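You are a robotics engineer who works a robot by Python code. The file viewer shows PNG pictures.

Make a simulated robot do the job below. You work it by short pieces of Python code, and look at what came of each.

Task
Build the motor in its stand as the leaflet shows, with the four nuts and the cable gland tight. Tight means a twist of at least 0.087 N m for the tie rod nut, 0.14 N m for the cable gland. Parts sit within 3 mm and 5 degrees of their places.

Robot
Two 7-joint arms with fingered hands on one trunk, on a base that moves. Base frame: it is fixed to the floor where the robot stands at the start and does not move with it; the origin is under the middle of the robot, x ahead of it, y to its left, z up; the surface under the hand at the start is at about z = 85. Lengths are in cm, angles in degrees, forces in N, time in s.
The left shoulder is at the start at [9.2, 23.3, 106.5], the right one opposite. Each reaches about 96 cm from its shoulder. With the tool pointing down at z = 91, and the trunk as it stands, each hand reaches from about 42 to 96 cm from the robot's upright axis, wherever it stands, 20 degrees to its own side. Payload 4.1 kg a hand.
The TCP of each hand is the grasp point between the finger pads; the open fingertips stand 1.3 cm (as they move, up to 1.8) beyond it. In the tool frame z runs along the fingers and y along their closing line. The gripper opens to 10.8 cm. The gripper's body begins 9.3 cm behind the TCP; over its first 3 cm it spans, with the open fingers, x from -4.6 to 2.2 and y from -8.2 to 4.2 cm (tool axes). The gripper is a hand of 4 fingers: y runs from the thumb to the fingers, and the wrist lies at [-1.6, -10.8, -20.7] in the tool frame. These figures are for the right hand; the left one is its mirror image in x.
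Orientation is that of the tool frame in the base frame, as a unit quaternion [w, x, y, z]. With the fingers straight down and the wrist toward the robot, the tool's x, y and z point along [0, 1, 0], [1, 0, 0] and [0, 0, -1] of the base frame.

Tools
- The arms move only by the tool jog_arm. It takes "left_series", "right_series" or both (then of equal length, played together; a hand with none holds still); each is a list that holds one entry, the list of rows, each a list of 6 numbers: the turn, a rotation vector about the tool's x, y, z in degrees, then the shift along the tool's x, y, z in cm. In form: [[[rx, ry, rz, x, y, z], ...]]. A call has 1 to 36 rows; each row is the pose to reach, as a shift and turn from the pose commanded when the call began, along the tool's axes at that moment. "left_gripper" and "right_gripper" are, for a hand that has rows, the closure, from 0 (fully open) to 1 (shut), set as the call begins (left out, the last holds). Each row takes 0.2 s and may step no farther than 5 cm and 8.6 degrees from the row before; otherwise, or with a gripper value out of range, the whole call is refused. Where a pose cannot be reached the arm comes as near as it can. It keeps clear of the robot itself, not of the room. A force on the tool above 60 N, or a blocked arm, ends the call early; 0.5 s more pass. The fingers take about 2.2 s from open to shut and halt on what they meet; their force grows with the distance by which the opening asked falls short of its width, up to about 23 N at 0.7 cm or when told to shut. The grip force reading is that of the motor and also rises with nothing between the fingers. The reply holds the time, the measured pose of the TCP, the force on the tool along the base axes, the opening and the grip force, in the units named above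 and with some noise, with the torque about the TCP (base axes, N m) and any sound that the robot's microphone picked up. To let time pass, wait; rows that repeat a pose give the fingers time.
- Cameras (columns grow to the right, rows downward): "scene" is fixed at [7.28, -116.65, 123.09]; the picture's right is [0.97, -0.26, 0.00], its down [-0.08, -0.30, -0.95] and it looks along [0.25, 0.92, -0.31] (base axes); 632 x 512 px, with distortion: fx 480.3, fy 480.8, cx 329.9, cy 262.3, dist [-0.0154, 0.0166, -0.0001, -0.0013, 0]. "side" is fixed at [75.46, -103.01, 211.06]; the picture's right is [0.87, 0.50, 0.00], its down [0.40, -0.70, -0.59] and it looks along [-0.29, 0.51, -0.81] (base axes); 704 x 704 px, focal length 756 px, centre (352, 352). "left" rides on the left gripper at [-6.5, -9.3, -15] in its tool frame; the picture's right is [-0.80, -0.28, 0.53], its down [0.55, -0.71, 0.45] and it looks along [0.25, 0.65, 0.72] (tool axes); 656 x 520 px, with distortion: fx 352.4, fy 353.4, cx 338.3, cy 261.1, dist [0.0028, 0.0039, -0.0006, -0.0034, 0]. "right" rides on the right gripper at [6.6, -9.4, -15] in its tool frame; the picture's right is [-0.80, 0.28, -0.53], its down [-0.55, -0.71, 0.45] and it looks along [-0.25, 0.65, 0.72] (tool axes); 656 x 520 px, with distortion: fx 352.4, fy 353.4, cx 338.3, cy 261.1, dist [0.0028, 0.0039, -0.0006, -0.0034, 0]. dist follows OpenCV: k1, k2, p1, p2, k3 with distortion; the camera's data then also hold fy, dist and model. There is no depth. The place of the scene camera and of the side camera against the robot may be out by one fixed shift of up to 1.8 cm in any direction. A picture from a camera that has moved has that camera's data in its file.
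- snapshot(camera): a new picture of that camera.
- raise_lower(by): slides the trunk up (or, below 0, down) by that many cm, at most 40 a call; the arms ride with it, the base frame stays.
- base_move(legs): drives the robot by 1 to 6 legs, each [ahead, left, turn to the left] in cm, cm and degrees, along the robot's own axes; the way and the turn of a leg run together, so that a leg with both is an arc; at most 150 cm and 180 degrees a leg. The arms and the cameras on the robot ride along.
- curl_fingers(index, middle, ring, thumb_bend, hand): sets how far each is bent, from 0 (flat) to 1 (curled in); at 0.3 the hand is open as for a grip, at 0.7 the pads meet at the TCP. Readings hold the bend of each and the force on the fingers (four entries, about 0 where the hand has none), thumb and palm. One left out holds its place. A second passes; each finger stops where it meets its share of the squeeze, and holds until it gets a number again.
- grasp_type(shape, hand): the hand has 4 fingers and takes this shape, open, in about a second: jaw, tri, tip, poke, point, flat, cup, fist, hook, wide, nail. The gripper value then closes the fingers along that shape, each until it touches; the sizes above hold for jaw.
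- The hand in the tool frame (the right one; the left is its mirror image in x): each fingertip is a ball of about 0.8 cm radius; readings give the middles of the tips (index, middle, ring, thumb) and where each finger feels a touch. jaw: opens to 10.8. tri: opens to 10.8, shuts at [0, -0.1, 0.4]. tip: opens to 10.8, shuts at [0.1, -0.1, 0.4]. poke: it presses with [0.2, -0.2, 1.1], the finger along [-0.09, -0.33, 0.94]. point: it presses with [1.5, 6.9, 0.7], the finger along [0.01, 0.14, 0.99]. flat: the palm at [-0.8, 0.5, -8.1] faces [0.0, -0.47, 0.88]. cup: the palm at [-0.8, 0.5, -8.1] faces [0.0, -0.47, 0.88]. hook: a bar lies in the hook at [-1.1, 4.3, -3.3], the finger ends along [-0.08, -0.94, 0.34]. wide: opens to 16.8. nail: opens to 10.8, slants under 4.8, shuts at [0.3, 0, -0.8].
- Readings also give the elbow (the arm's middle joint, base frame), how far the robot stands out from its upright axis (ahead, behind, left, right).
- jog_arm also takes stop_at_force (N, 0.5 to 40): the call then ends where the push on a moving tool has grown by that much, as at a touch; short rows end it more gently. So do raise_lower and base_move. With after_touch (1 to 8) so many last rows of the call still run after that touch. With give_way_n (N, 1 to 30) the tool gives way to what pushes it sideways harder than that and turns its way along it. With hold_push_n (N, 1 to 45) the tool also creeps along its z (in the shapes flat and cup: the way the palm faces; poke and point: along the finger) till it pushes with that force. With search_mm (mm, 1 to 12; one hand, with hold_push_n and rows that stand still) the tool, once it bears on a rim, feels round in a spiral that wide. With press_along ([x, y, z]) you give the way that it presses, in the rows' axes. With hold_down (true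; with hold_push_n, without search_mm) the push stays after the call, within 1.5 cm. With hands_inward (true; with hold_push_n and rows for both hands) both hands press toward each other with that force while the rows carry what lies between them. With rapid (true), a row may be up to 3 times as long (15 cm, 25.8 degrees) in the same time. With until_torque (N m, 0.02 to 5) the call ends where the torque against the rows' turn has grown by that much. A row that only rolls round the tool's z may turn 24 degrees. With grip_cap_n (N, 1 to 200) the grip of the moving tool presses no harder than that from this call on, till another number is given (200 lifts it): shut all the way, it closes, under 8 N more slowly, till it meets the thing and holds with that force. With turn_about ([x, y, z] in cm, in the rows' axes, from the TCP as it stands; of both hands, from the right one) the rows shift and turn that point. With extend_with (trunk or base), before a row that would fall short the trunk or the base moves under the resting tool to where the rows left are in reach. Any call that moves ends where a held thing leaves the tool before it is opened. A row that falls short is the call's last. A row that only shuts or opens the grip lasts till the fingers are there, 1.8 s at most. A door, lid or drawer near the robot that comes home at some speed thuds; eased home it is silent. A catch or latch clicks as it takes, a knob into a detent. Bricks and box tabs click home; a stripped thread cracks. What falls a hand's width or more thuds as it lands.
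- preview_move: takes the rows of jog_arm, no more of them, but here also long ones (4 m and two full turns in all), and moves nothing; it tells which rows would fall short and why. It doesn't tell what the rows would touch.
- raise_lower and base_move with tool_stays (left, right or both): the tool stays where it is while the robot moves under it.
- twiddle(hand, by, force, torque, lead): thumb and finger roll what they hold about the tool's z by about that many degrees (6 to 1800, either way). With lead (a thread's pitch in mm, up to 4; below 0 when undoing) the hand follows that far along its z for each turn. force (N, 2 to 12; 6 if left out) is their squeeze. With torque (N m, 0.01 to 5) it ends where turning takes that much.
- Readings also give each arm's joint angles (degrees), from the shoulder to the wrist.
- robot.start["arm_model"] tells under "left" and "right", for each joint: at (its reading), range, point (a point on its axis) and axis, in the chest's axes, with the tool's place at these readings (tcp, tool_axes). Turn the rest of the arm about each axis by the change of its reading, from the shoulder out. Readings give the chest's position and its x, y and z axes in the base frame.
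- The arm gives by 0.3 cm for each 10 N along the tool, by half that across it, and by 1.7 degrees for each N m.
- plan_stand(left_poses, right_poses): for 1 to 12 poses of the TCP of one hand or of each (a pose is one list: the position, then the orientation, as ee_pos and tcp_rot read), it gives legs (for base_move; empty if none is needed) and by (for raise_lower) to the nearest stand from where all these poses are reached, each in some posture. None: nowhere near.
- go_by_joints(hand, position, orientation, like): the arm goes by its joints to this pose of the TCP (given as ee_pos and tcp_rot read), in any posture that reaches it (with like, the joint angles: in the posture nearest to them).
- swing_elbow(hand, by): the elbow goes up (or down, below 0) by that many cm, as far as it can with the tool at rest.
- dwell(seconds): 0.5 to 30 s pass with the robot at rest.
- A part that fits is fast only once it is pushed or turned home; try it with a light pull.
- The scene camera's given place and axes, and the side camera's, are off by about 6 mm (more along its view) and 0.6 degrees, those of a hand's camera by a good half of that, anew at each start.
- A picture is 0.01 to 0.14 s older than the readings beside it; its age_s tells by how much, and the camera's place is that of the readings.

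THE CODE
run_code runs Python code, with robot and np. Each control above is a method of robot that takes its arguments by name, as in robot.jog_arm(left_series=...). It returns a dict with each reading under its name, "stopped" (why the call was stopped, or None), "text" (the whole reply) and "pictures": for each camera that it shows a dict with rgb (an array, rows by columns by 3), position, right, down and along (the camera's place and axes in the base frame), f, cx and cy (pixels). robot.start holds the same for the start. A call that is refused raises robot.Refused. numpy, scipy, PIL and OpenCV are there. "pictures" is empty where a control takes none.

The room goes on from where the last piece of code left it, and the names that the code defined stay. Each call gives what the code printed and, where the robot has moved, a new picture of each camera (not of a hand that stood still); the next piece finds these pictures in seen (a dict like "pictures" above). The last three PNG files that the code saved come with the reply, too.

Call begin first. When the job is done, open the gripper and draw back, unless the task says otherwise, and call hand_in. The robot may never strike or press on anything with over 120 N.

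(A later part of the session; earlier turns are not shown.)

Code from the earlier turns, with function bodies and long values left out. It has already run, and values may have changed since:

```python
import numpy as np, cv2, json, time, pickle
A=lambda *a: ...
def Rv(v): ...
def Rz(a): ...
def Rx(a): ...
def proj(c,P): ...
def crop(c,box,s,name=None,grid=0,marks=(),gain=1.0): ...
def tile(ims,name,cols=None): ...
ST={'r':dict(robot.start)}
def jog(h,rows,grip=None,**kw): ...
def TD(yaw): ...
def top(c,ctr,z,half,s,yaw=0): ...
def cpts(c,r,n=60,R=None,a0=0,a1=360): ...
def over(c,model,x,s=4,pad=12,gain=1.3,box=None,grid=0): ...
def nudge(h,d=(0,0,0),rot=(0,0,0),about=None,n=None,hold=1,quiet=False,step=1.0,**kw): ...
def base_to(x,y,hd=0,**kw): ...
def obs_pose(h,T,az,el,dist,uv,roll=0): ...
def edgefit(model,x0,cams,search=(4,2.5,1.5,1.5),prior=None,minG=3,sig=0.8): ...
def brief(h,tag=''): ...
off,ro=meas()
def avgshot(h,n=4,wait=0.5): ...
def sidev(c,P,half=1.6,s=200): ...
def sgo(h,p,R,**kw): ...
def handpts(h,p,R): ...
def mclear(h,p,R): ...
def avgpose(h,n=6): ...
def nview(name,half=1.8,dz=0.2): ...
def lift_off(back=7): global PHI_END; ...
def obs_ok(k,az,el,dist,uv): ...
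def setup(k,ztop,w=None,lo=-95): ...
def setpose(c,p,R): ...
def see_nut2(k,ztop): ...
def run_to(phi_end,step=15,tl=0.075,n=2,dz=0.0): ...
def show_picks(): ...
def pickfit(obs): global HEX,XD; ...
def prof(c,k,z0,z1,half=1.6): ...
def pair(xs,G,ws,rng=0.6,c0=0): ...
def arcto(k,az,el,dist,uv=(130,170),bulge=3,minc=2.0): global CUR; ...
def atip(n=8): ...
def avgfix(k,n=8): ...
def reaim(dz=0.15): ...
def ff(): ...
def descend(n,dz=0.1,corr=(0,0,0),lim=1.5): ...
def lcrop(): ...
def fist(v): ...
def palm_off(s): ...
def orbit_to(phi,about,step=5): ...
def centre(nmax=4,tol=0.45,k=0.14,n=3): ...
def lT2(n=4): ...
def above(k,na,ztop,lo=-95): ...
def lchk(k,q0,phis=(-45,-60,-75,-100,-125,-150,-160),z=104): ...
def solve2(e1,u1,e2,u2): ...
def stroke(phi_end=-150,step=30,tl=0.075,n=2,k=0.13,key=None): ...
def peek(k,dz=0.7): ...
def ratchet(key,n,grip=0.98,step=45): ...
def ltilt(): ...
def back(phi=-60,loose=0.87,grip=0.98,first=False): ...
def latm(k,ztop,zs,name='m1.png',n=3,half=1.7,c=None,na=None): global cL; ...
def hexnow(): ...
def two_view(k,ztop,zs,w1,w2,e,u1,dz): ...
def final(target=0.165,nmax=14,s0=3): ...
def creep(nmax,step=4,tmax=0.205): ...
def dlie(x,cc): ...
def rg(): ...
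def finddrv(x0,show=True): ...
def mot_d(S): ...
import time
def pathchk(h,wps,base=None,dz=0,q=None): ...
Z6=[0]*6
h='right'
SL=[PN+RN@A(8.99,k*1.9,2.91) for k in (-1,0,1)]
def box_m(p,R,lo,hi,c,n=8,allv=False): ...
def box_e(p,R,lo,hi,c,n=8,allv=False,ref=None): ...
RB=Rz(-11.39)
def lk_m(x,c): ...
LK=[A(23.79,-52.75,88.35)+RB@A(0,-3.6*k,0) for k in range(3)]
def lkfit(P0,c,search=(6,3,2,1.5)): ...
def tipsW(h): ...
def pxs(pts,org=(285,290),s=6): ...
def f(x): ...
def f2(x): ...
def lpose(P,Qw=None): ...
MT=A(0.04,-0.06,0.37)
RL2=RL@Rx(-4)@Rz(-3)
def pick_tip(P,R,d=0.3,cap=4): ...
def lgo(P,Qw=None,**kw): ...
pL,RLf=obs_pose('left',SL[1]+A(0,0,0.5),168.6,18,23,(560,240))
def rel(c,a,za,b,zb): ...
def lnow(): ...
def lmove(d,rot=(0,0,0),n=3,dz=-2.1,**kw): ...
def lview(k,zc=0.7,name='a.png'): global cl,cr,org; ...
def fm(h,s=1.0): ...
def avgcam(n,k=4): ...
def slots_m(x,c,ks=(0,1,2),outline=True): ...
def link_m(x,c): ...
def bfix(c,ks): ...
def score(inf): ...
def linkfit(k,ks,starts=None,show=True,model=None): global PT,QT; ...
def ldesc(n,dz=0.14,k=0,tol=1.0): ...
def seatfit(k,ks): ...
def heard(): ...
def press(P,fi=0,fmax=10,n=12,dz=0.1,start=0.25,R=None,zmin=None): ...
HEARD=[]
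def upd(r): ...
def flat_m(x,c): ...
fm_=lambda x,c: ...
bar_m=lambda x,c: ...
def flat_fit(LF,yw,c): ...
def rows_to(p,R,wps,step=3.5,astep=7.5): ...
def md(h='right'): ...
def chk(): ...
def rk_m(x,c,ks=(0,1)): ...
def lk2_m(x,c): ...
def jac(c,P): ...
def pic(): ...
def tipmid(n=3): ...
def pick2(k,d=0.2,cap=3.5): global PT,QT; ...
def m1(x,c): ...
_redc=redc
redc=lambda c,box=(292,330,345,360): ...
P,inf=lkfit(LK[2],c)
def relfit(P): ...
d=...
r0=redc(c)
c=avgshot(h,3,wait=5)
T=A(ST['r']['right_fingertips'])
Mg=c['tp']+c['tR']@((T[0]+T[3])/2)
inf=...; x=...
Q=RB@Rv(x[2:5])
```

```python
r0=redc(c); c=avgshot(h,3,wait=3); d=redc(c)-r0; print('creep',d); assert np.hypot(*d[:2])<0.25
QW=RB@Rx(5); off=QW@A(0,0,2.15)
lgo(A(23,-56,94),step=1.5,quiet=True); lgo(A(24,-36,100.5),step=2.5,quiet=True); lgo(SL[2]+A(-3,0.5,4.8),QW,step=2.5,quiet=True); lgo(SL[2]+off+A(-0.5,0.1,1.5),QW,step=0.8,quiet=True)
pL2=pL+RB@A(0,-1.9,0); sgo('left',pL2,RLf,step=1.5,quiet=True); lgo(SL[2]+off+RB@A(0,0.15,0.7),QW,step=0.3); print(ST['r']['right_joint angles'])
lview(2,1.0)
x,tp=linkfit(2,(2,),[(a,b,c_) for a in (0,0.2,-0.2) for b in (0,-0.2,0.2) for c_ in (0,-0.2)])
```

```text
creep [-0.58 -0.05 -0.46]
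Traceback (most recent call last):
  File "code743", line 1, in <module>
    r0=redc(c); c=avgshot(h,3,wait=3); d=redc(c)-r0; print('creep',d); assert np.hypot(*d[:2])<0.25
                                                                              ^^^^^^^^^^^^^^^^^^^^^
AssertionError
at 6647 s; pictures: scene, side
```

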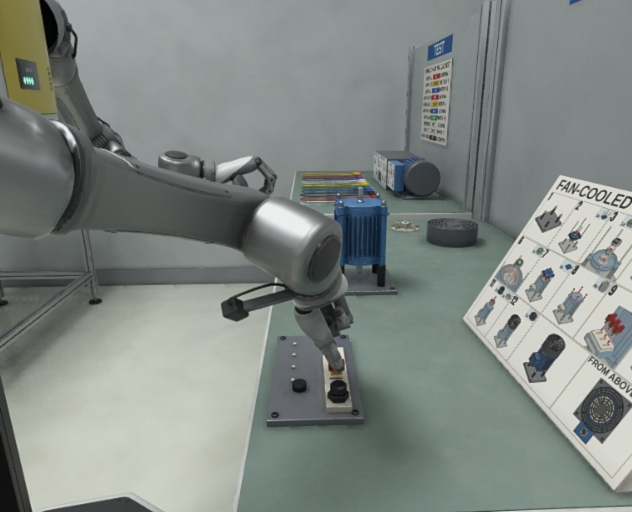

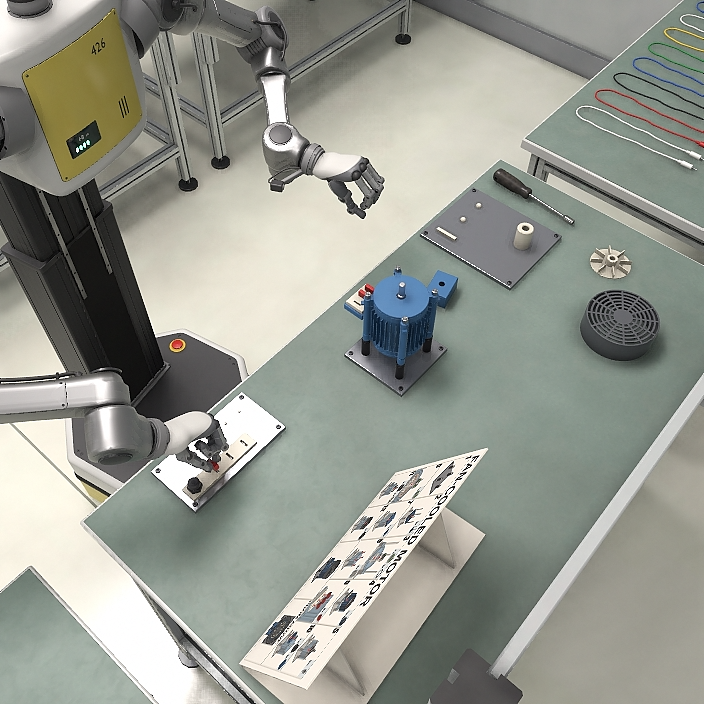

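```python
ims=[]
for i in range(5):
    c=avgshot(h,3,wait=2.5); T=A(ST['r']['right_fingertips']); Mg=c['tp']+c['tR']@((T[0]+T[3])/2)
    x,inf=edgefit(m1,x,[c],search=(2,1.5,1.2),prior=[1,1,3,3,3]); print(redc(c).round(2),x.round(2),inf,T[0],T[3]); ims.append(crop(c,(290,315,345,365),6,gain=1.4))
tile(ims,'a.png'); time.sleep(0.3)
```

```text
[24.13  8.   16.33] [ 0.11  0.03 -0.01 -0.37 -1.15] used 42/44 med 0.19px in 0.98 [0.14 0.92 0.43] [ 0.09 -1.06  0.28]
[24.24  8.15 16.71] [ 0.11  0.03 -0.   -0.53 -1.19] used 42/44 med 0.17px in 0.95 [0.14 0.92 0.43] [ 0.09 -1.06  0.28]
[24.36  8.16 16.74] [ 0.12  0.03 -0.12 -0.66 -1.14] used 43/44 med 0.16px in 0.95 [0.14 0.92 0.43] [ 0.09 -1.06  0.28]
[24.5   8.25 17.02] [ 0.11  0.03 -0.31 -0.53 -0.94] used 42/44 med 0.17px in 0.93 [0.14 0.92 0.43] [ 0.09 -1.06  0.28]
[24.53  8.26 17.11] [ 0.11  0.04 -0.38 -0.68 -0.59] used 41/44 med 0.17px in 0.95 [0.14 0.92 0.43] [ 0.09 -1.06  0.28]
at 6660 s; pictures: scene, side, a.png
```

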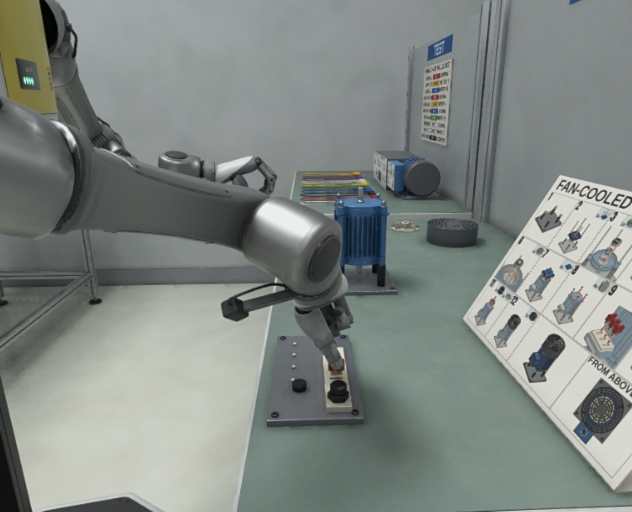

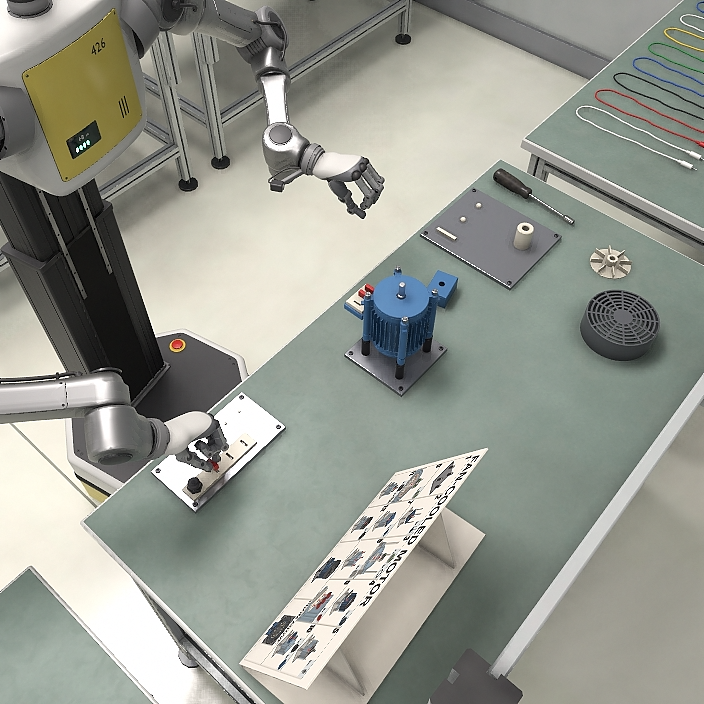

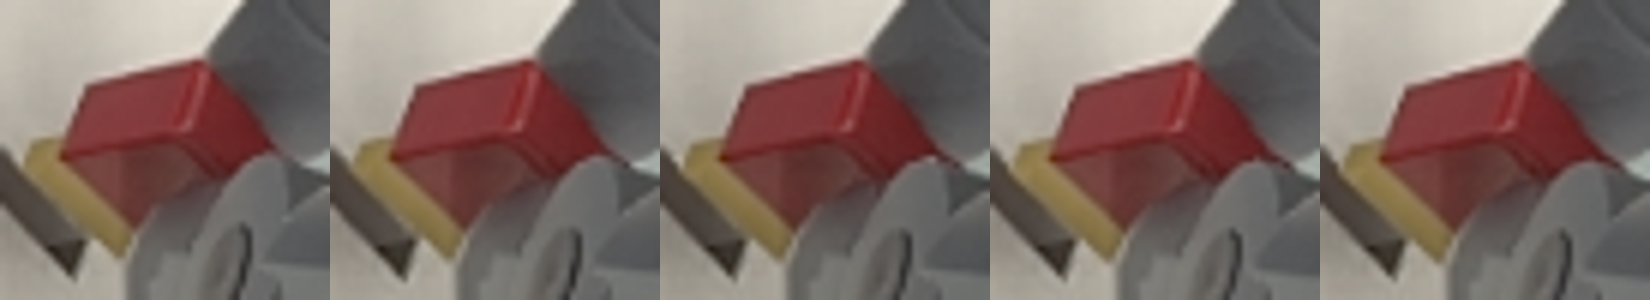

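```python
QW=RB@Rx(5); off=QW@A(0,0,2.15)
lgo(A(23,-56,94),step=1.5,quiet=True); lgo(A(24,-36,100.5),step=2.5,quiet=True); lgo(SL[2]+A(-3,0.5,4.8),QW,step=2.5,quiet=True); lgo(SL[2]+off+A(-0.5,0.1,1.5),QW,step=0.8,quiet=True)
pL2=pL+RB@A(0,-1.9,0); sgo('left',pL2,RLf,step=1.5,quiet=True); lgo(SL[2]+off+RB@A(0,0.15,0.7),QW,step=0.3); print(ST['r']['right_joint angles'])
lview(2,1.0)
x,tp=linkfit(2,(2,),[(a,b,c_) for a in (0,0.2,-0.2) for b in (0,-0.2,0.2) for c_ in (0,-0.2)])
```

```text
[r] t=6670 p=[ 28.92 -19.54  98.72] yaw=84.3 tilt=21.8 F=[-0.6 -0.2 -0.2] T=[ 0.02 -0.02 -0.01] w=0.3 g=3.7 ff=[3.4, 0.0, 0.0, 0.0, 3.4, 0.0]  
[40.4, 21.8, -58.1, 105.5, 35.5, -54.0, -12.5]
board L [-0.    0.02 -0.01] used 45/56 med 0.19px in 0.82 | R [-0.08 -0.04  0.02] used 49/56 med 0.11px in 0.86
blade tip centre [0.02 0.05 0.56] rot [ 6.7 -1.5  2.8] used 69/72 med 0.28px in 0.81
at 6671 s; pictures: scene, right, left, side, a.png, b.png
```

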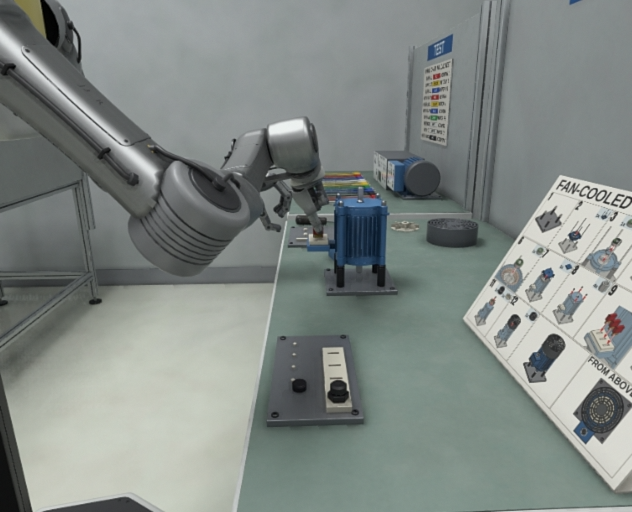

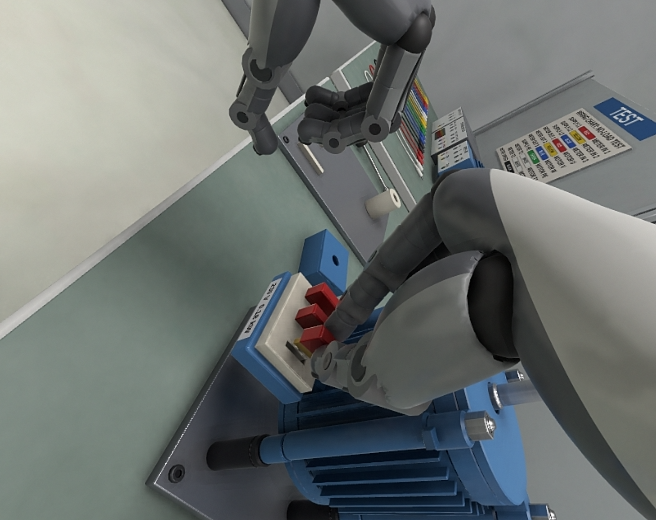

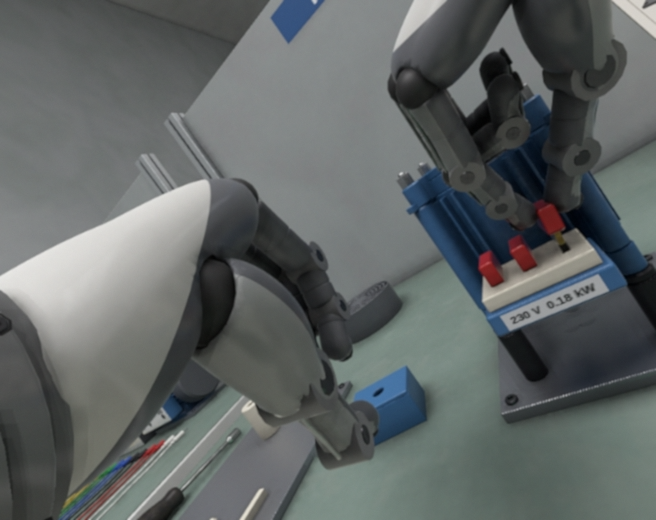

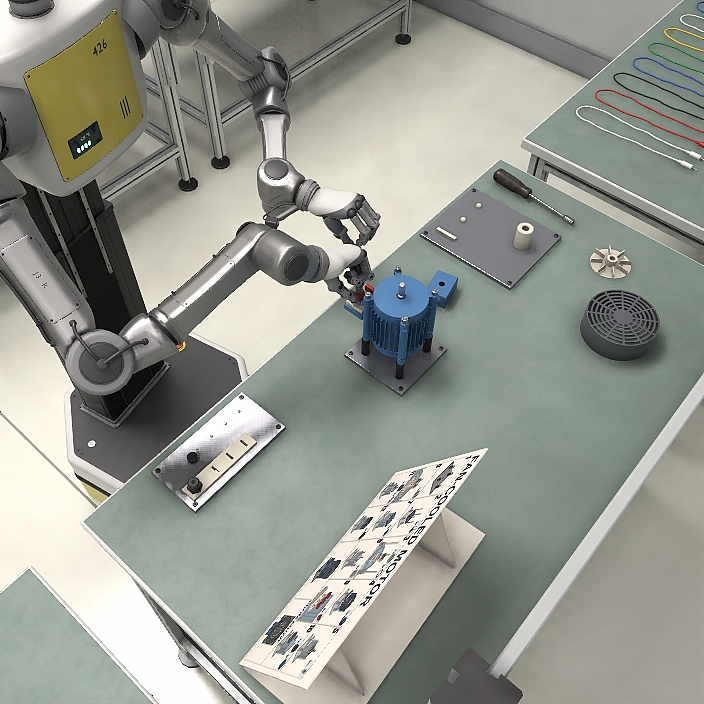

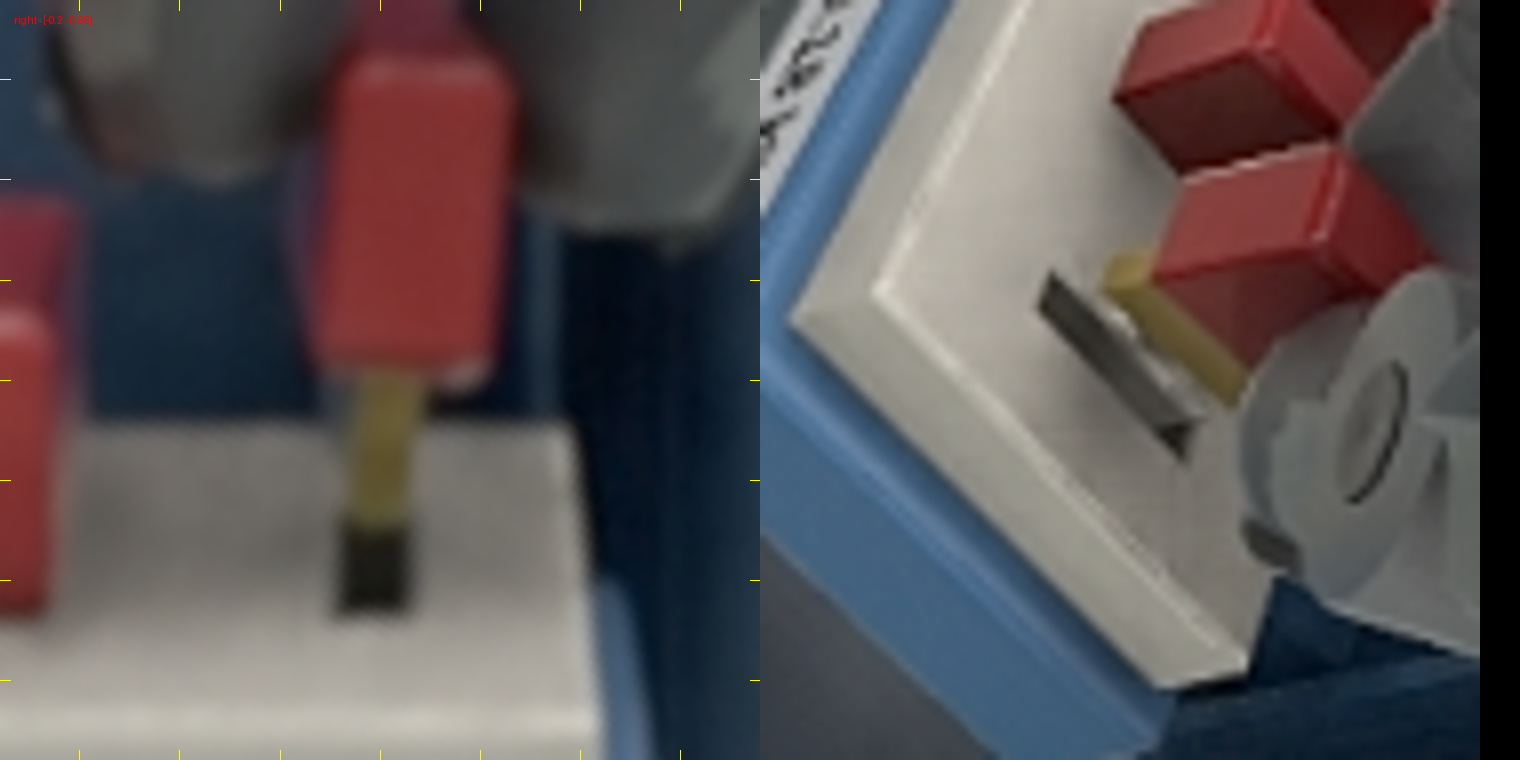

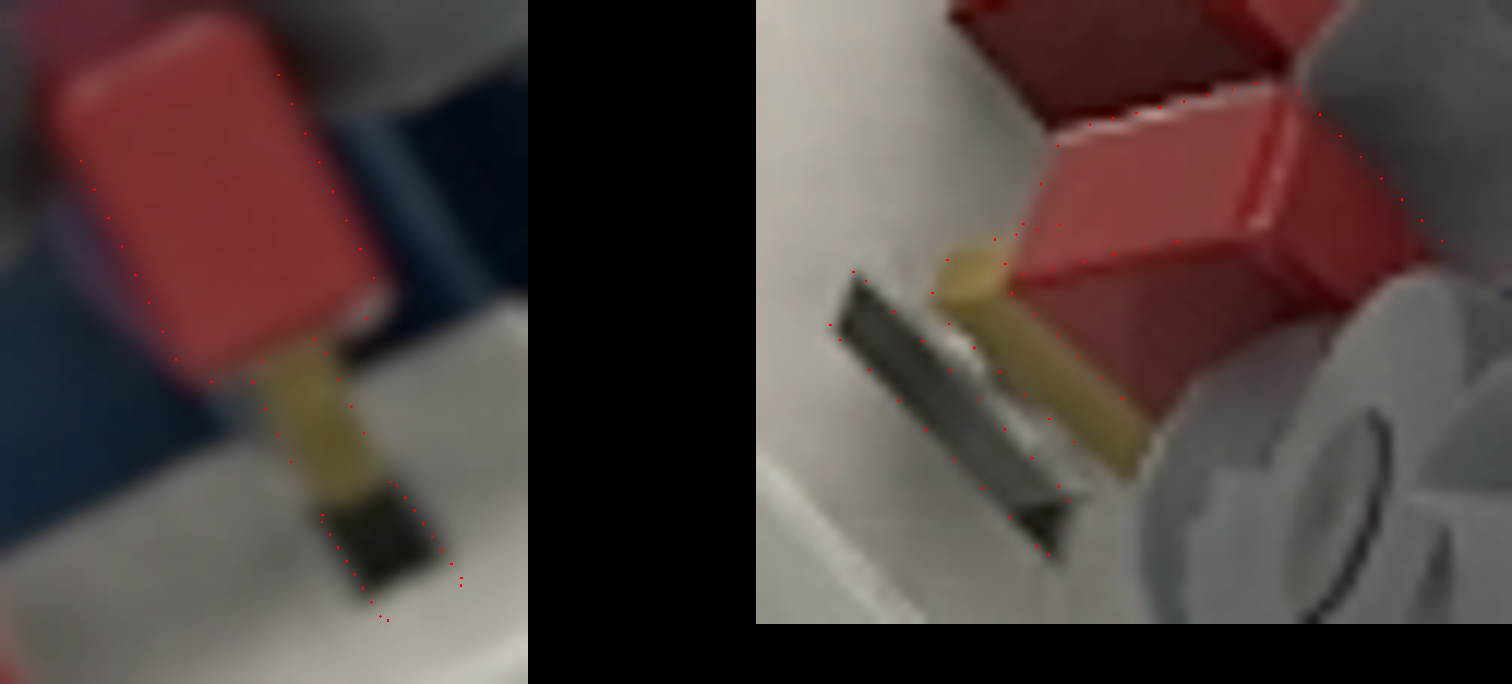

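```python
lmove((0,-0.03,-0.15),(-1,0,-3.5),dz=-2.15); lview(2); x,tp=linkfit(2,(2,),[(0,0,0),(0,0.08,0),(0,-0.08,0),(0.05,0,-0.1)],show=False)
```

```text
[r] t=6672 p=[ 28.94 -19.43  98.53] yaw=80.5 tilt=21.1 F=[ 0.3 -0.1 -0.1] T=[0.03 0.   0.  ] w=0.43 g=4.2 ff=[3.5, 0.0, 0.0, 0.0, 3.7, 0.1]  
board L [-0.    0.02 -0.02] used 46/56 med 0.28px in 0.70 | R [ 0.01 -0.01  0.06] used 50/56 med 0.19px in 0.78
blade tip centre [-0.02  0.01  0.39] rot [ 5.8 -1.5 -0.3] used 62/72 med 0.25px in 0.94
at 6673 s; pictures: scene, right, side, a.png
```

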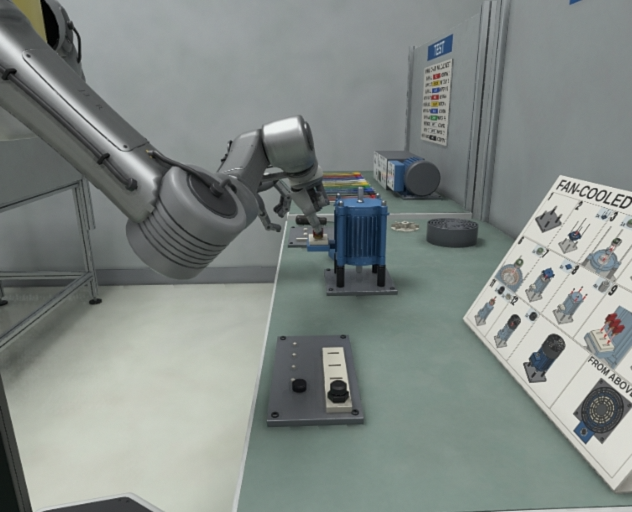

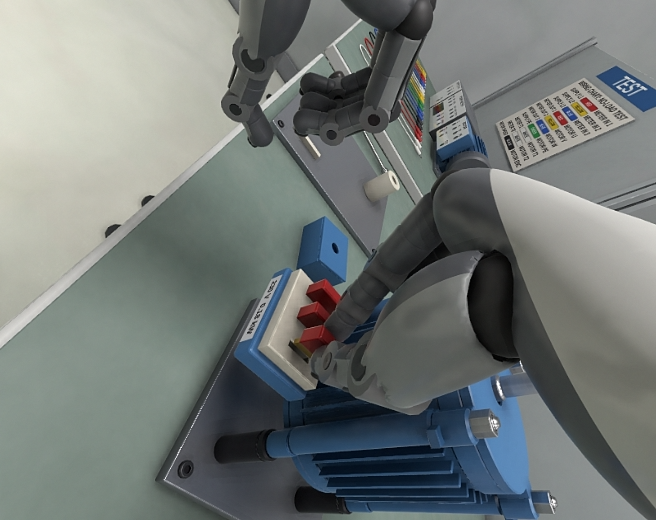

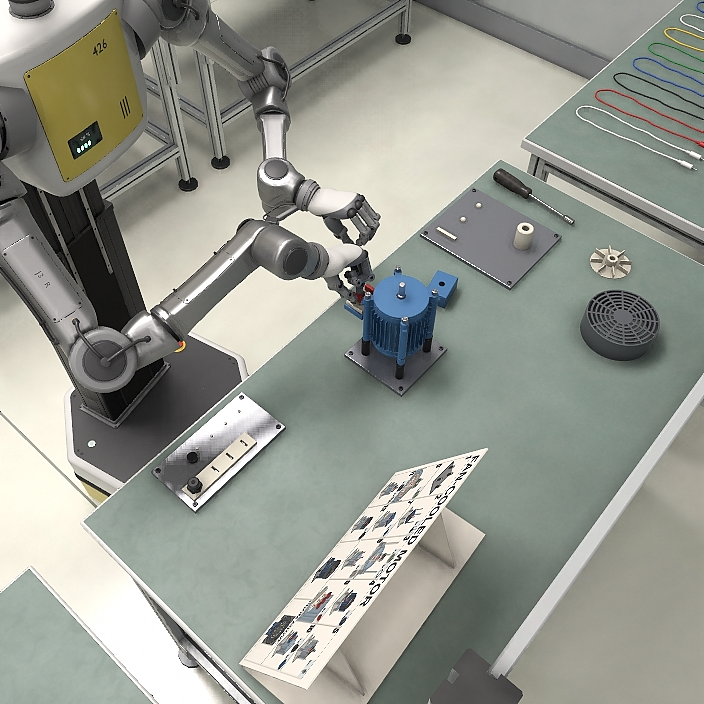

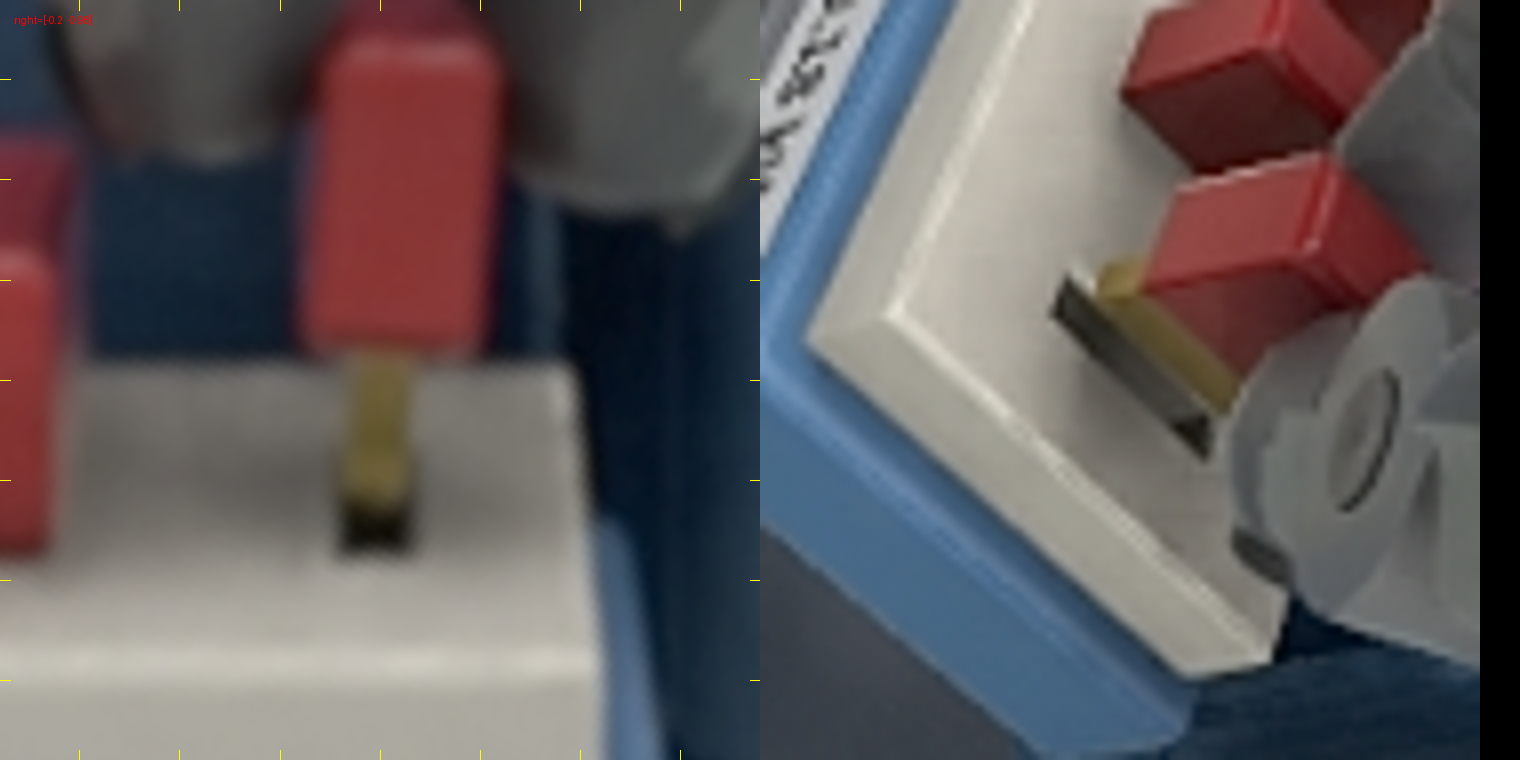

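```python
ldesc(4,0.14,k=2,tol=1.2)
```

```text
0 0.9 [ 28.94 -19.5   98.19] [0.4 0.  0.3] [ 0.6 -0.2  0. ] 3.7 3.7
1 0.9 [ 28.87 -19.6   97.98] [0.7 0.2 0.8] [-0.2 -1.2 -0.7] 3.7 3.6
   HEARD snap 6675.7
2 1.2 [ 28.9  -19.41  97.98] [-9.5  2.9  1.7] [-0.6 -1.4  4.5] 0.0 0.1
shifted
at 6676 s; pictures: scene, right, side, a.png
```

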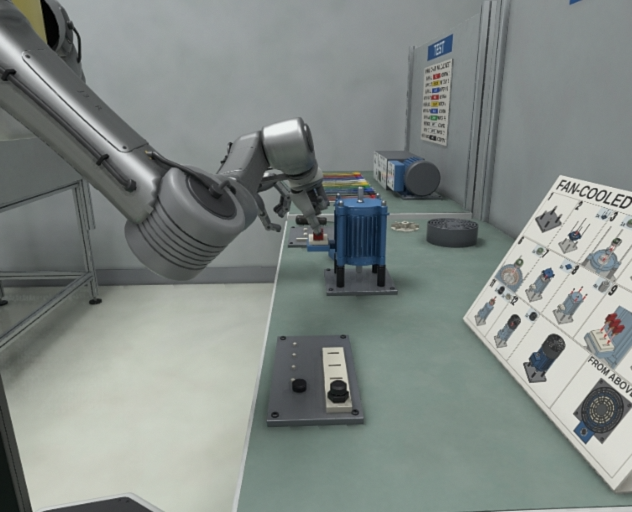

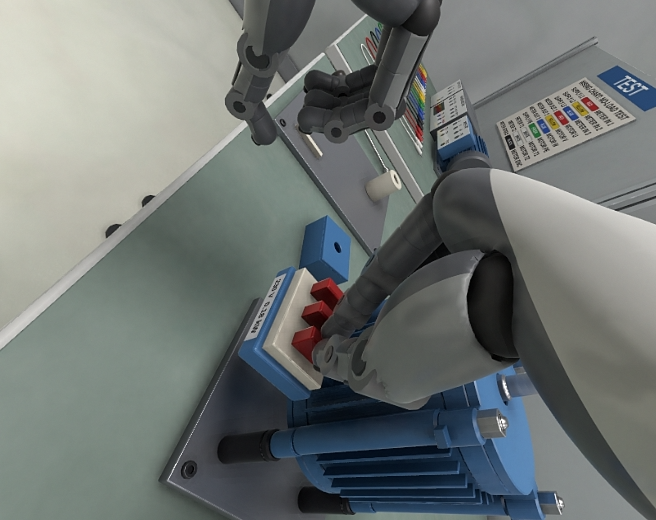

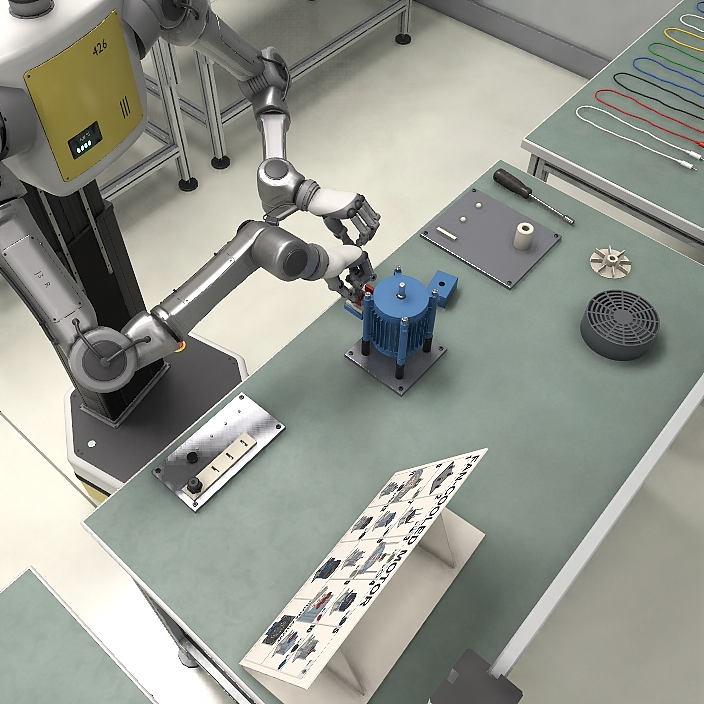

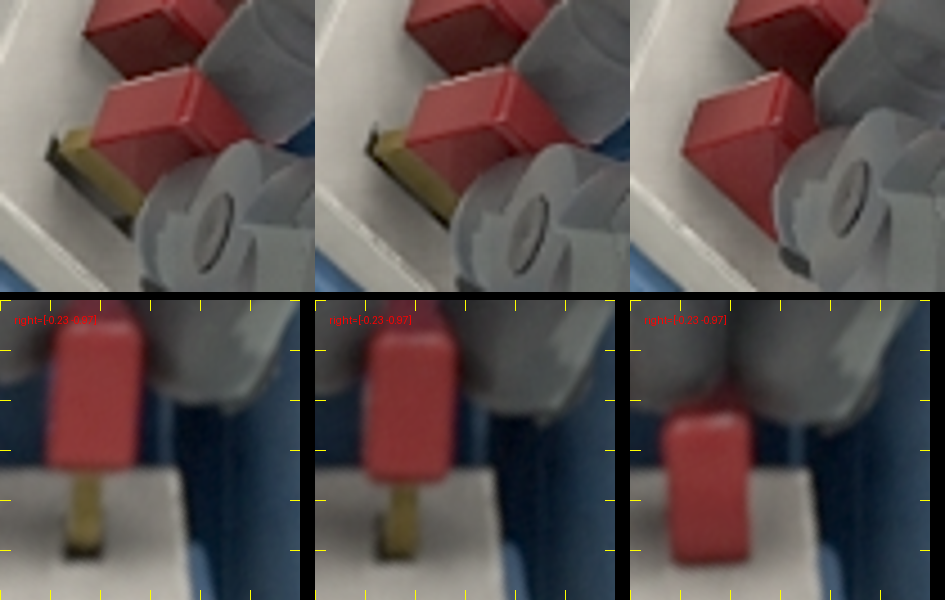

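```python
nudge(h,(0,0,1.3),step=0.4,quiet=True); jog(h,[Z6]*3,grip=0.85)
press(SL[2]+A(0,0,1.47),fmax=4,start=0.35,R=RL2)
nudge(h,(0,0,2.5),step=0.5,quiet=True); sgo('left',pL,RLf,step=1.5,quiet=True)
cl=avgshot('left',4); cr=avgshot('right',3); u=proj(cr,SL[1])
tile([sidev(cl,SL[1]+A(0,0,0.7),3.2,120),crop(cr,(u[0]-60,u[1]-60,u[0]+60,u[1]+60),6.4,gain=1.3)],'a.png'); time.sleep(0.3); print(HEARD)
```

```text
0 [0.16 0.05 0.96] F [-1.1  1.2  1. ] ff 0.1 0.0 None
1 [ 0.07 -0.12  0.9 ] F [-1.2  0.8  1.1] ff 0.3 0.0 None
2 [ 0.17 -0.11  0.99] F [-0.7  0.6  3. ] ff 2.4 0.1 None
3 [ 0.12 -0.08  0.91] F [ 0.1 -1.8  7. ] ff 5.3 0.0 None
[(6399.3, 'snap'), (6619.4, 'snap'), (6675.7, 'snap')]
at 6689 s; pictures: scene, right, left, side, a.png
```

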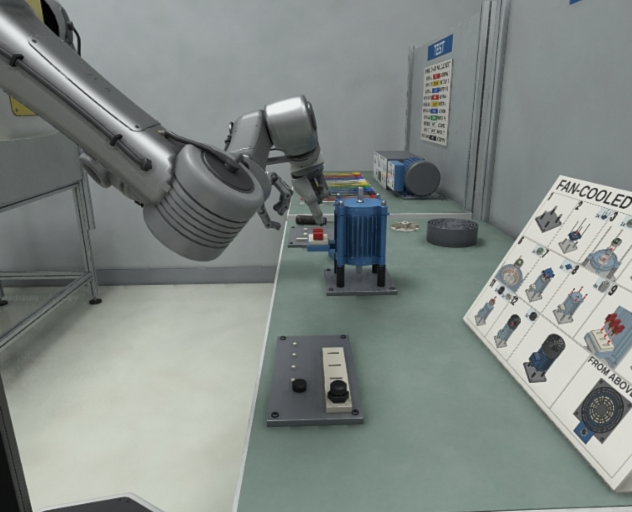

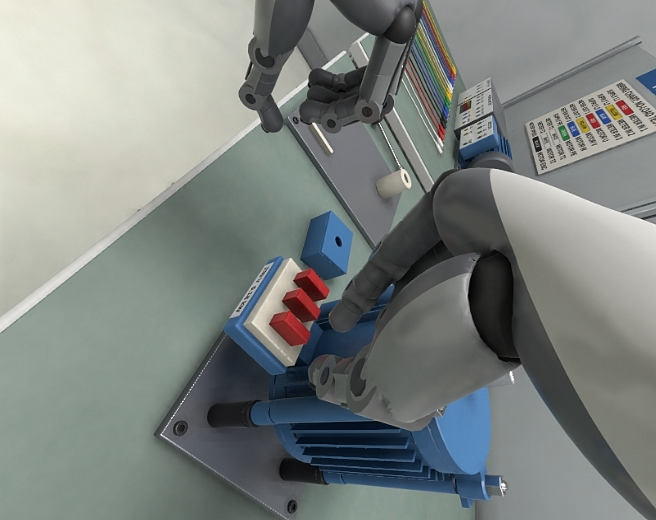

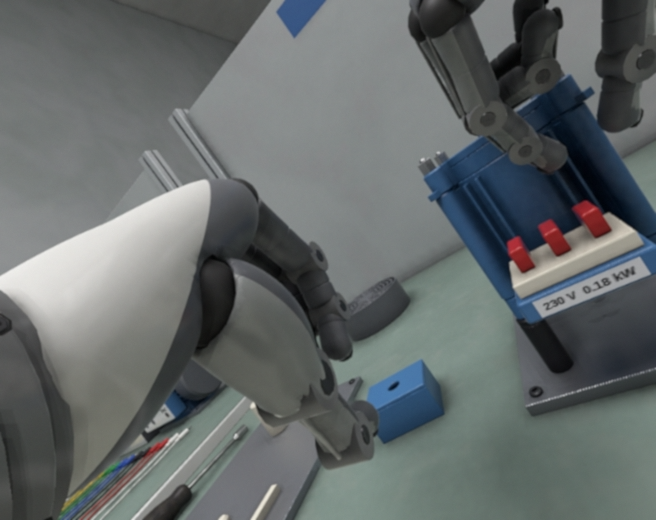

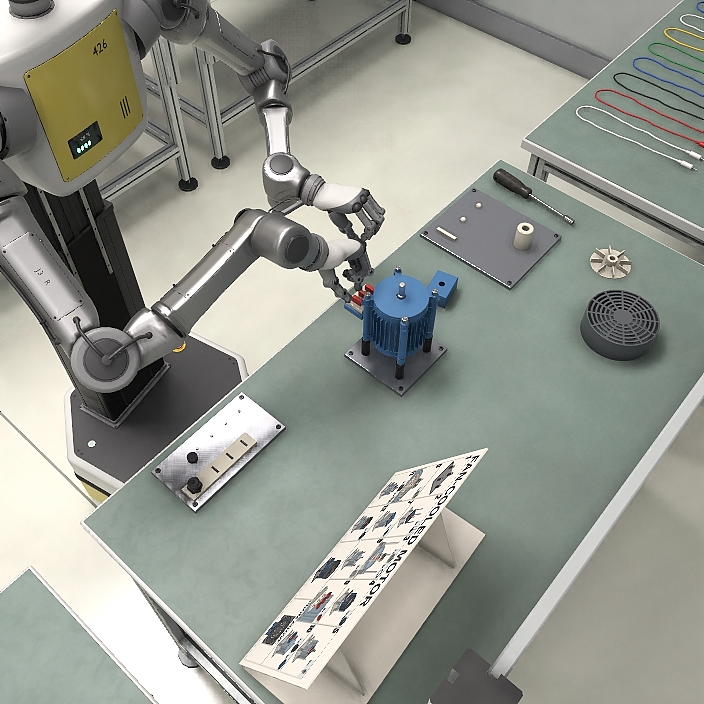

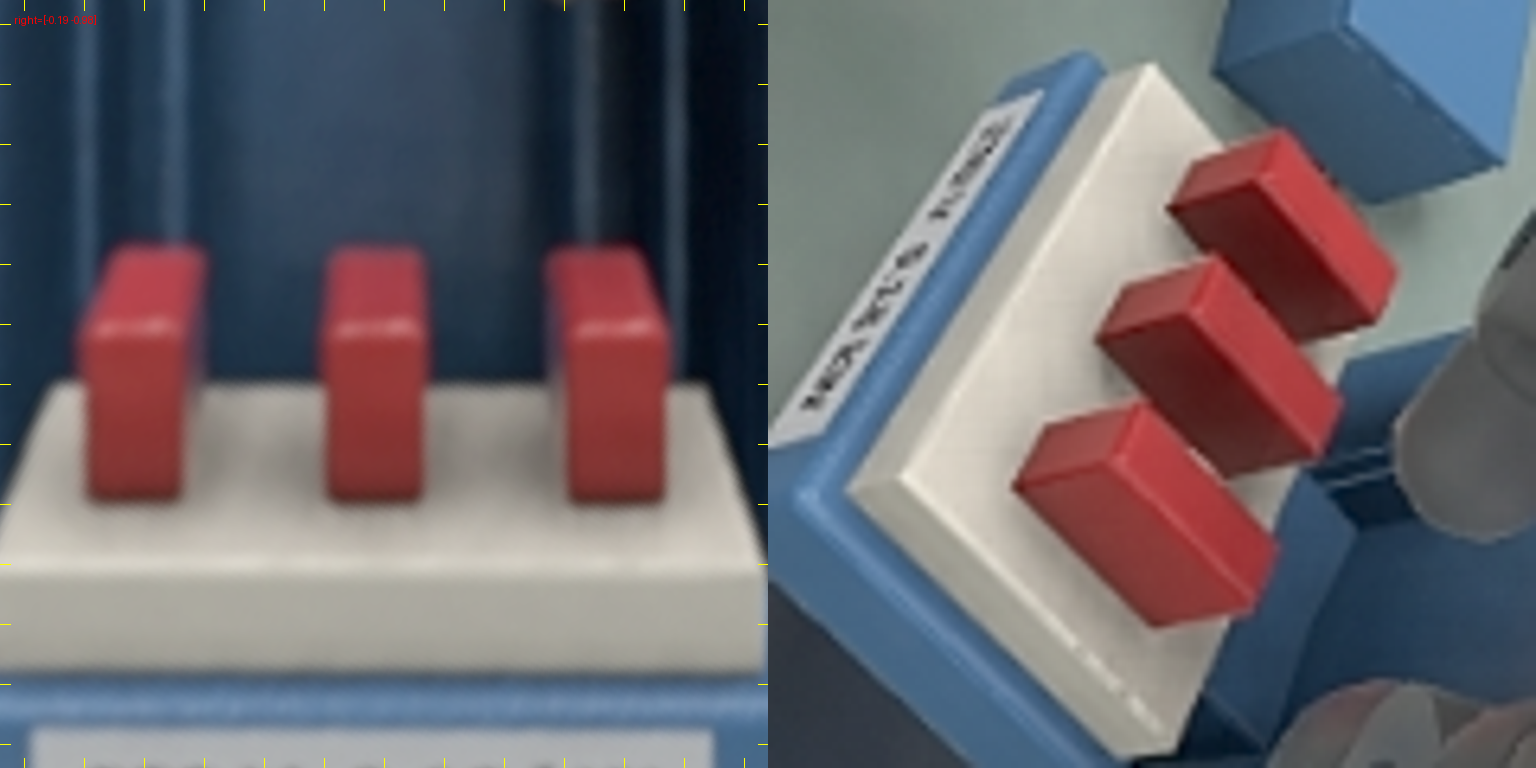

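```python
LDV=[cl,cr]
nudge(h,(-4,0,3),step=1.5,quiet=True); sgo('left',pL+A(-4,16,10),RLf,step=3,quiet=True)
sgo(h,(25,-6,103),TD(50),step=2.5,astep=6,quiet=True)
base_to(-27,-8,0,tool_stays='right')
LID=A(38.6,-1,89.1)
for az,el,dist,uv in ((170,55,24,(200,230)),(215,35,24,(200,240))):
    p,R=obs_pose(h,LID,az,el,dist,uv); Pts=handpts(h,p,R); print(p.round(1),Pts[:,2].min().round(1),mclear(h,p,R),np.degrees(np.arctan2(R[1,1],R[0,1])).round())
c=avgshot(h,3); LDV.append(c); print(ST['r']['right_joint angles'])
top(c,LID,89.1,6,70).save('a.png'); time.sleep(0.3)
```

```text
base [-27.02, -8.24, 0.0] None 
[31.1 -7.9 94.1] 92.8 (0.0, 92.8, 114.8) -21.0
[ 37.6 -11.5  92.5] 90.2 (0.0, 90.2, 107.8) 29.0
[36.6, 25.4, -52.2, 123.0, 31.7, -82.0, 27.9]
at 6699 s; pictures: scene, right, left, side, a.png
```

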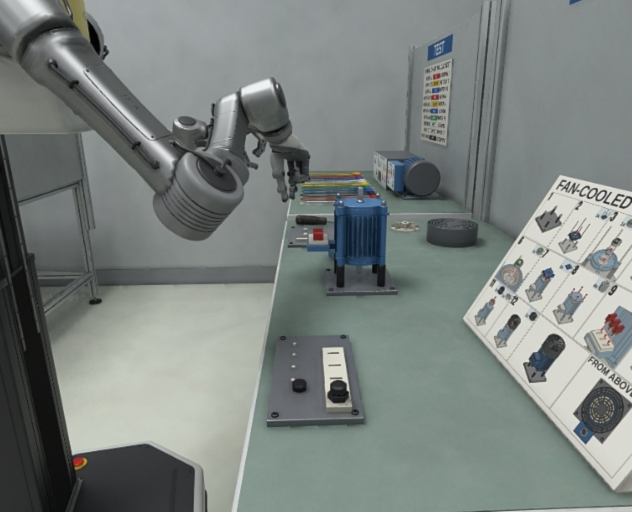

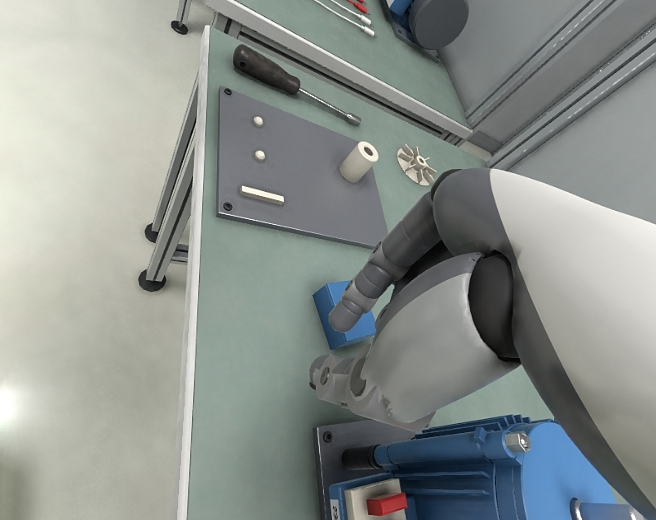

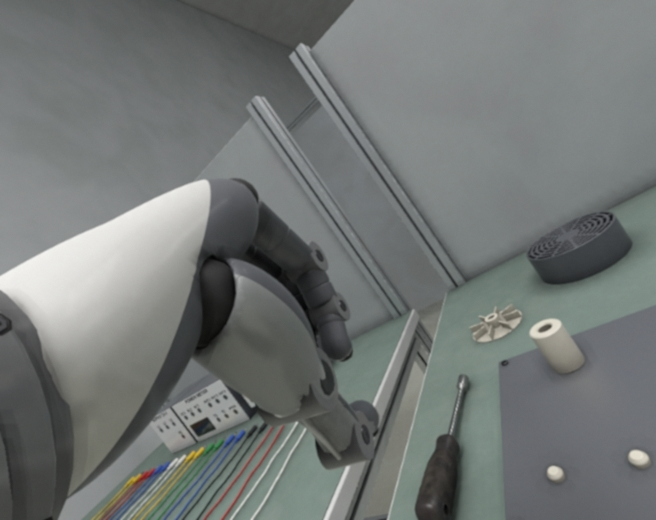

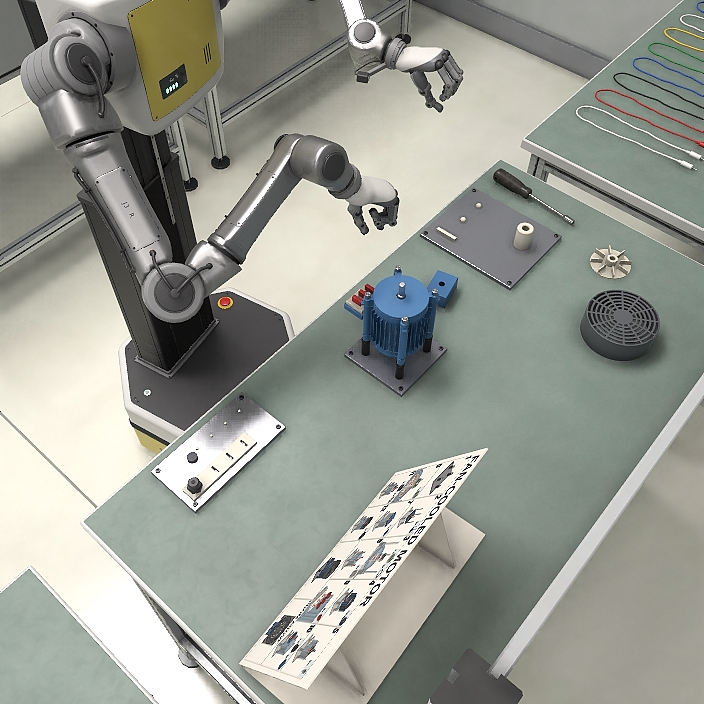

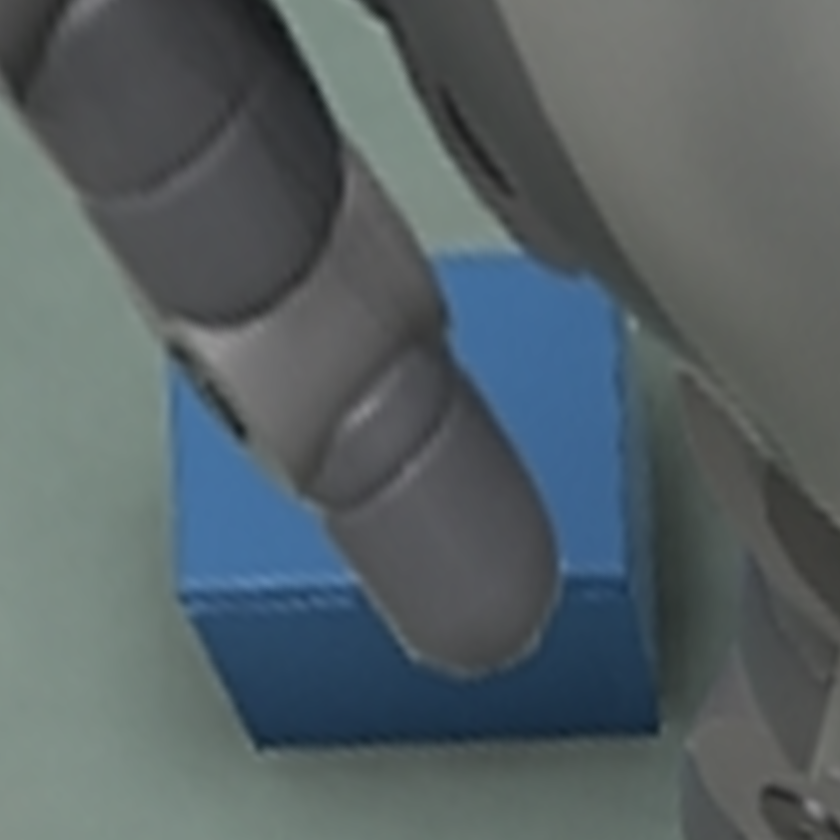

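```python
LDV=LDV[:2]
for p_,R_ in (((27,-5,97),TD(5)@Rx(-10)),((34,-2.5,97),TD(-15))):
    print(mclear(h,A(p_),R_)); sgo(h,A(p_),R_,step=2,astep=6,quiet=True); LDV.append(avgshot(h,3)); print(md())
x0=A(38.7,-0.75,89.1,2.0,2.35,3.25,4.0,0,0,0.62)
def lid_m(x,c):
    Q=Rz(x[3]); P=A(x[:3]); return box_e(P,Q,(-x[4],-x[5],-x[6]),(x[4],x[5],0),c,n=12,ref=(x0[:3],Rz(x0[3]),(-2.35,-3.25,-4),(2.35,3.25,0)))+[cpts(P+Q@A(x[7],x[8],0),x[9],24)]
x,inf=edgefit(lid_m,x0,LDV[1:],search=(8,5,3,2,1.5)); print(x.round(2),inf); XLID=x
for c in LDV: print(edgefit(lambda y,c:lid_m(np.r_[y,x[4:]],c),x[:4],[c],search=(3,2,1.5),prior=[1,1,.1,3]))
tile([over(c,lid_m,x,4) for c in LDV],'a.png'); time.sleep(0.3)
```

```text
(4.1, 95.2, 115.5)
14.5
(3.1, 95.7, 117.7)
12.3
[39.27 -0.49 88.48  2.29  2.39  3.3   3.38  0.03 -0.02  0.62] used 281/288 med 0.20px in 0.84
(array([39.17, -0.49, 88.48,  2.43]), 'used 86/96 med 0.20px in 0.87')
(array([39.29, -0.48, 88.47,  1.76]), 'used 96/96 med 0.08px in 0.95')
(array([39.35, -0.5 , 88.48,  2.13]), 'used 96/96 med 0.07px in 0.97')
(array([39.24, -0.46, 88.46,  1.99]), 'used 93/96 med 0.15px in 0.85')
at 6704 s; pictures: scene, right, side
```

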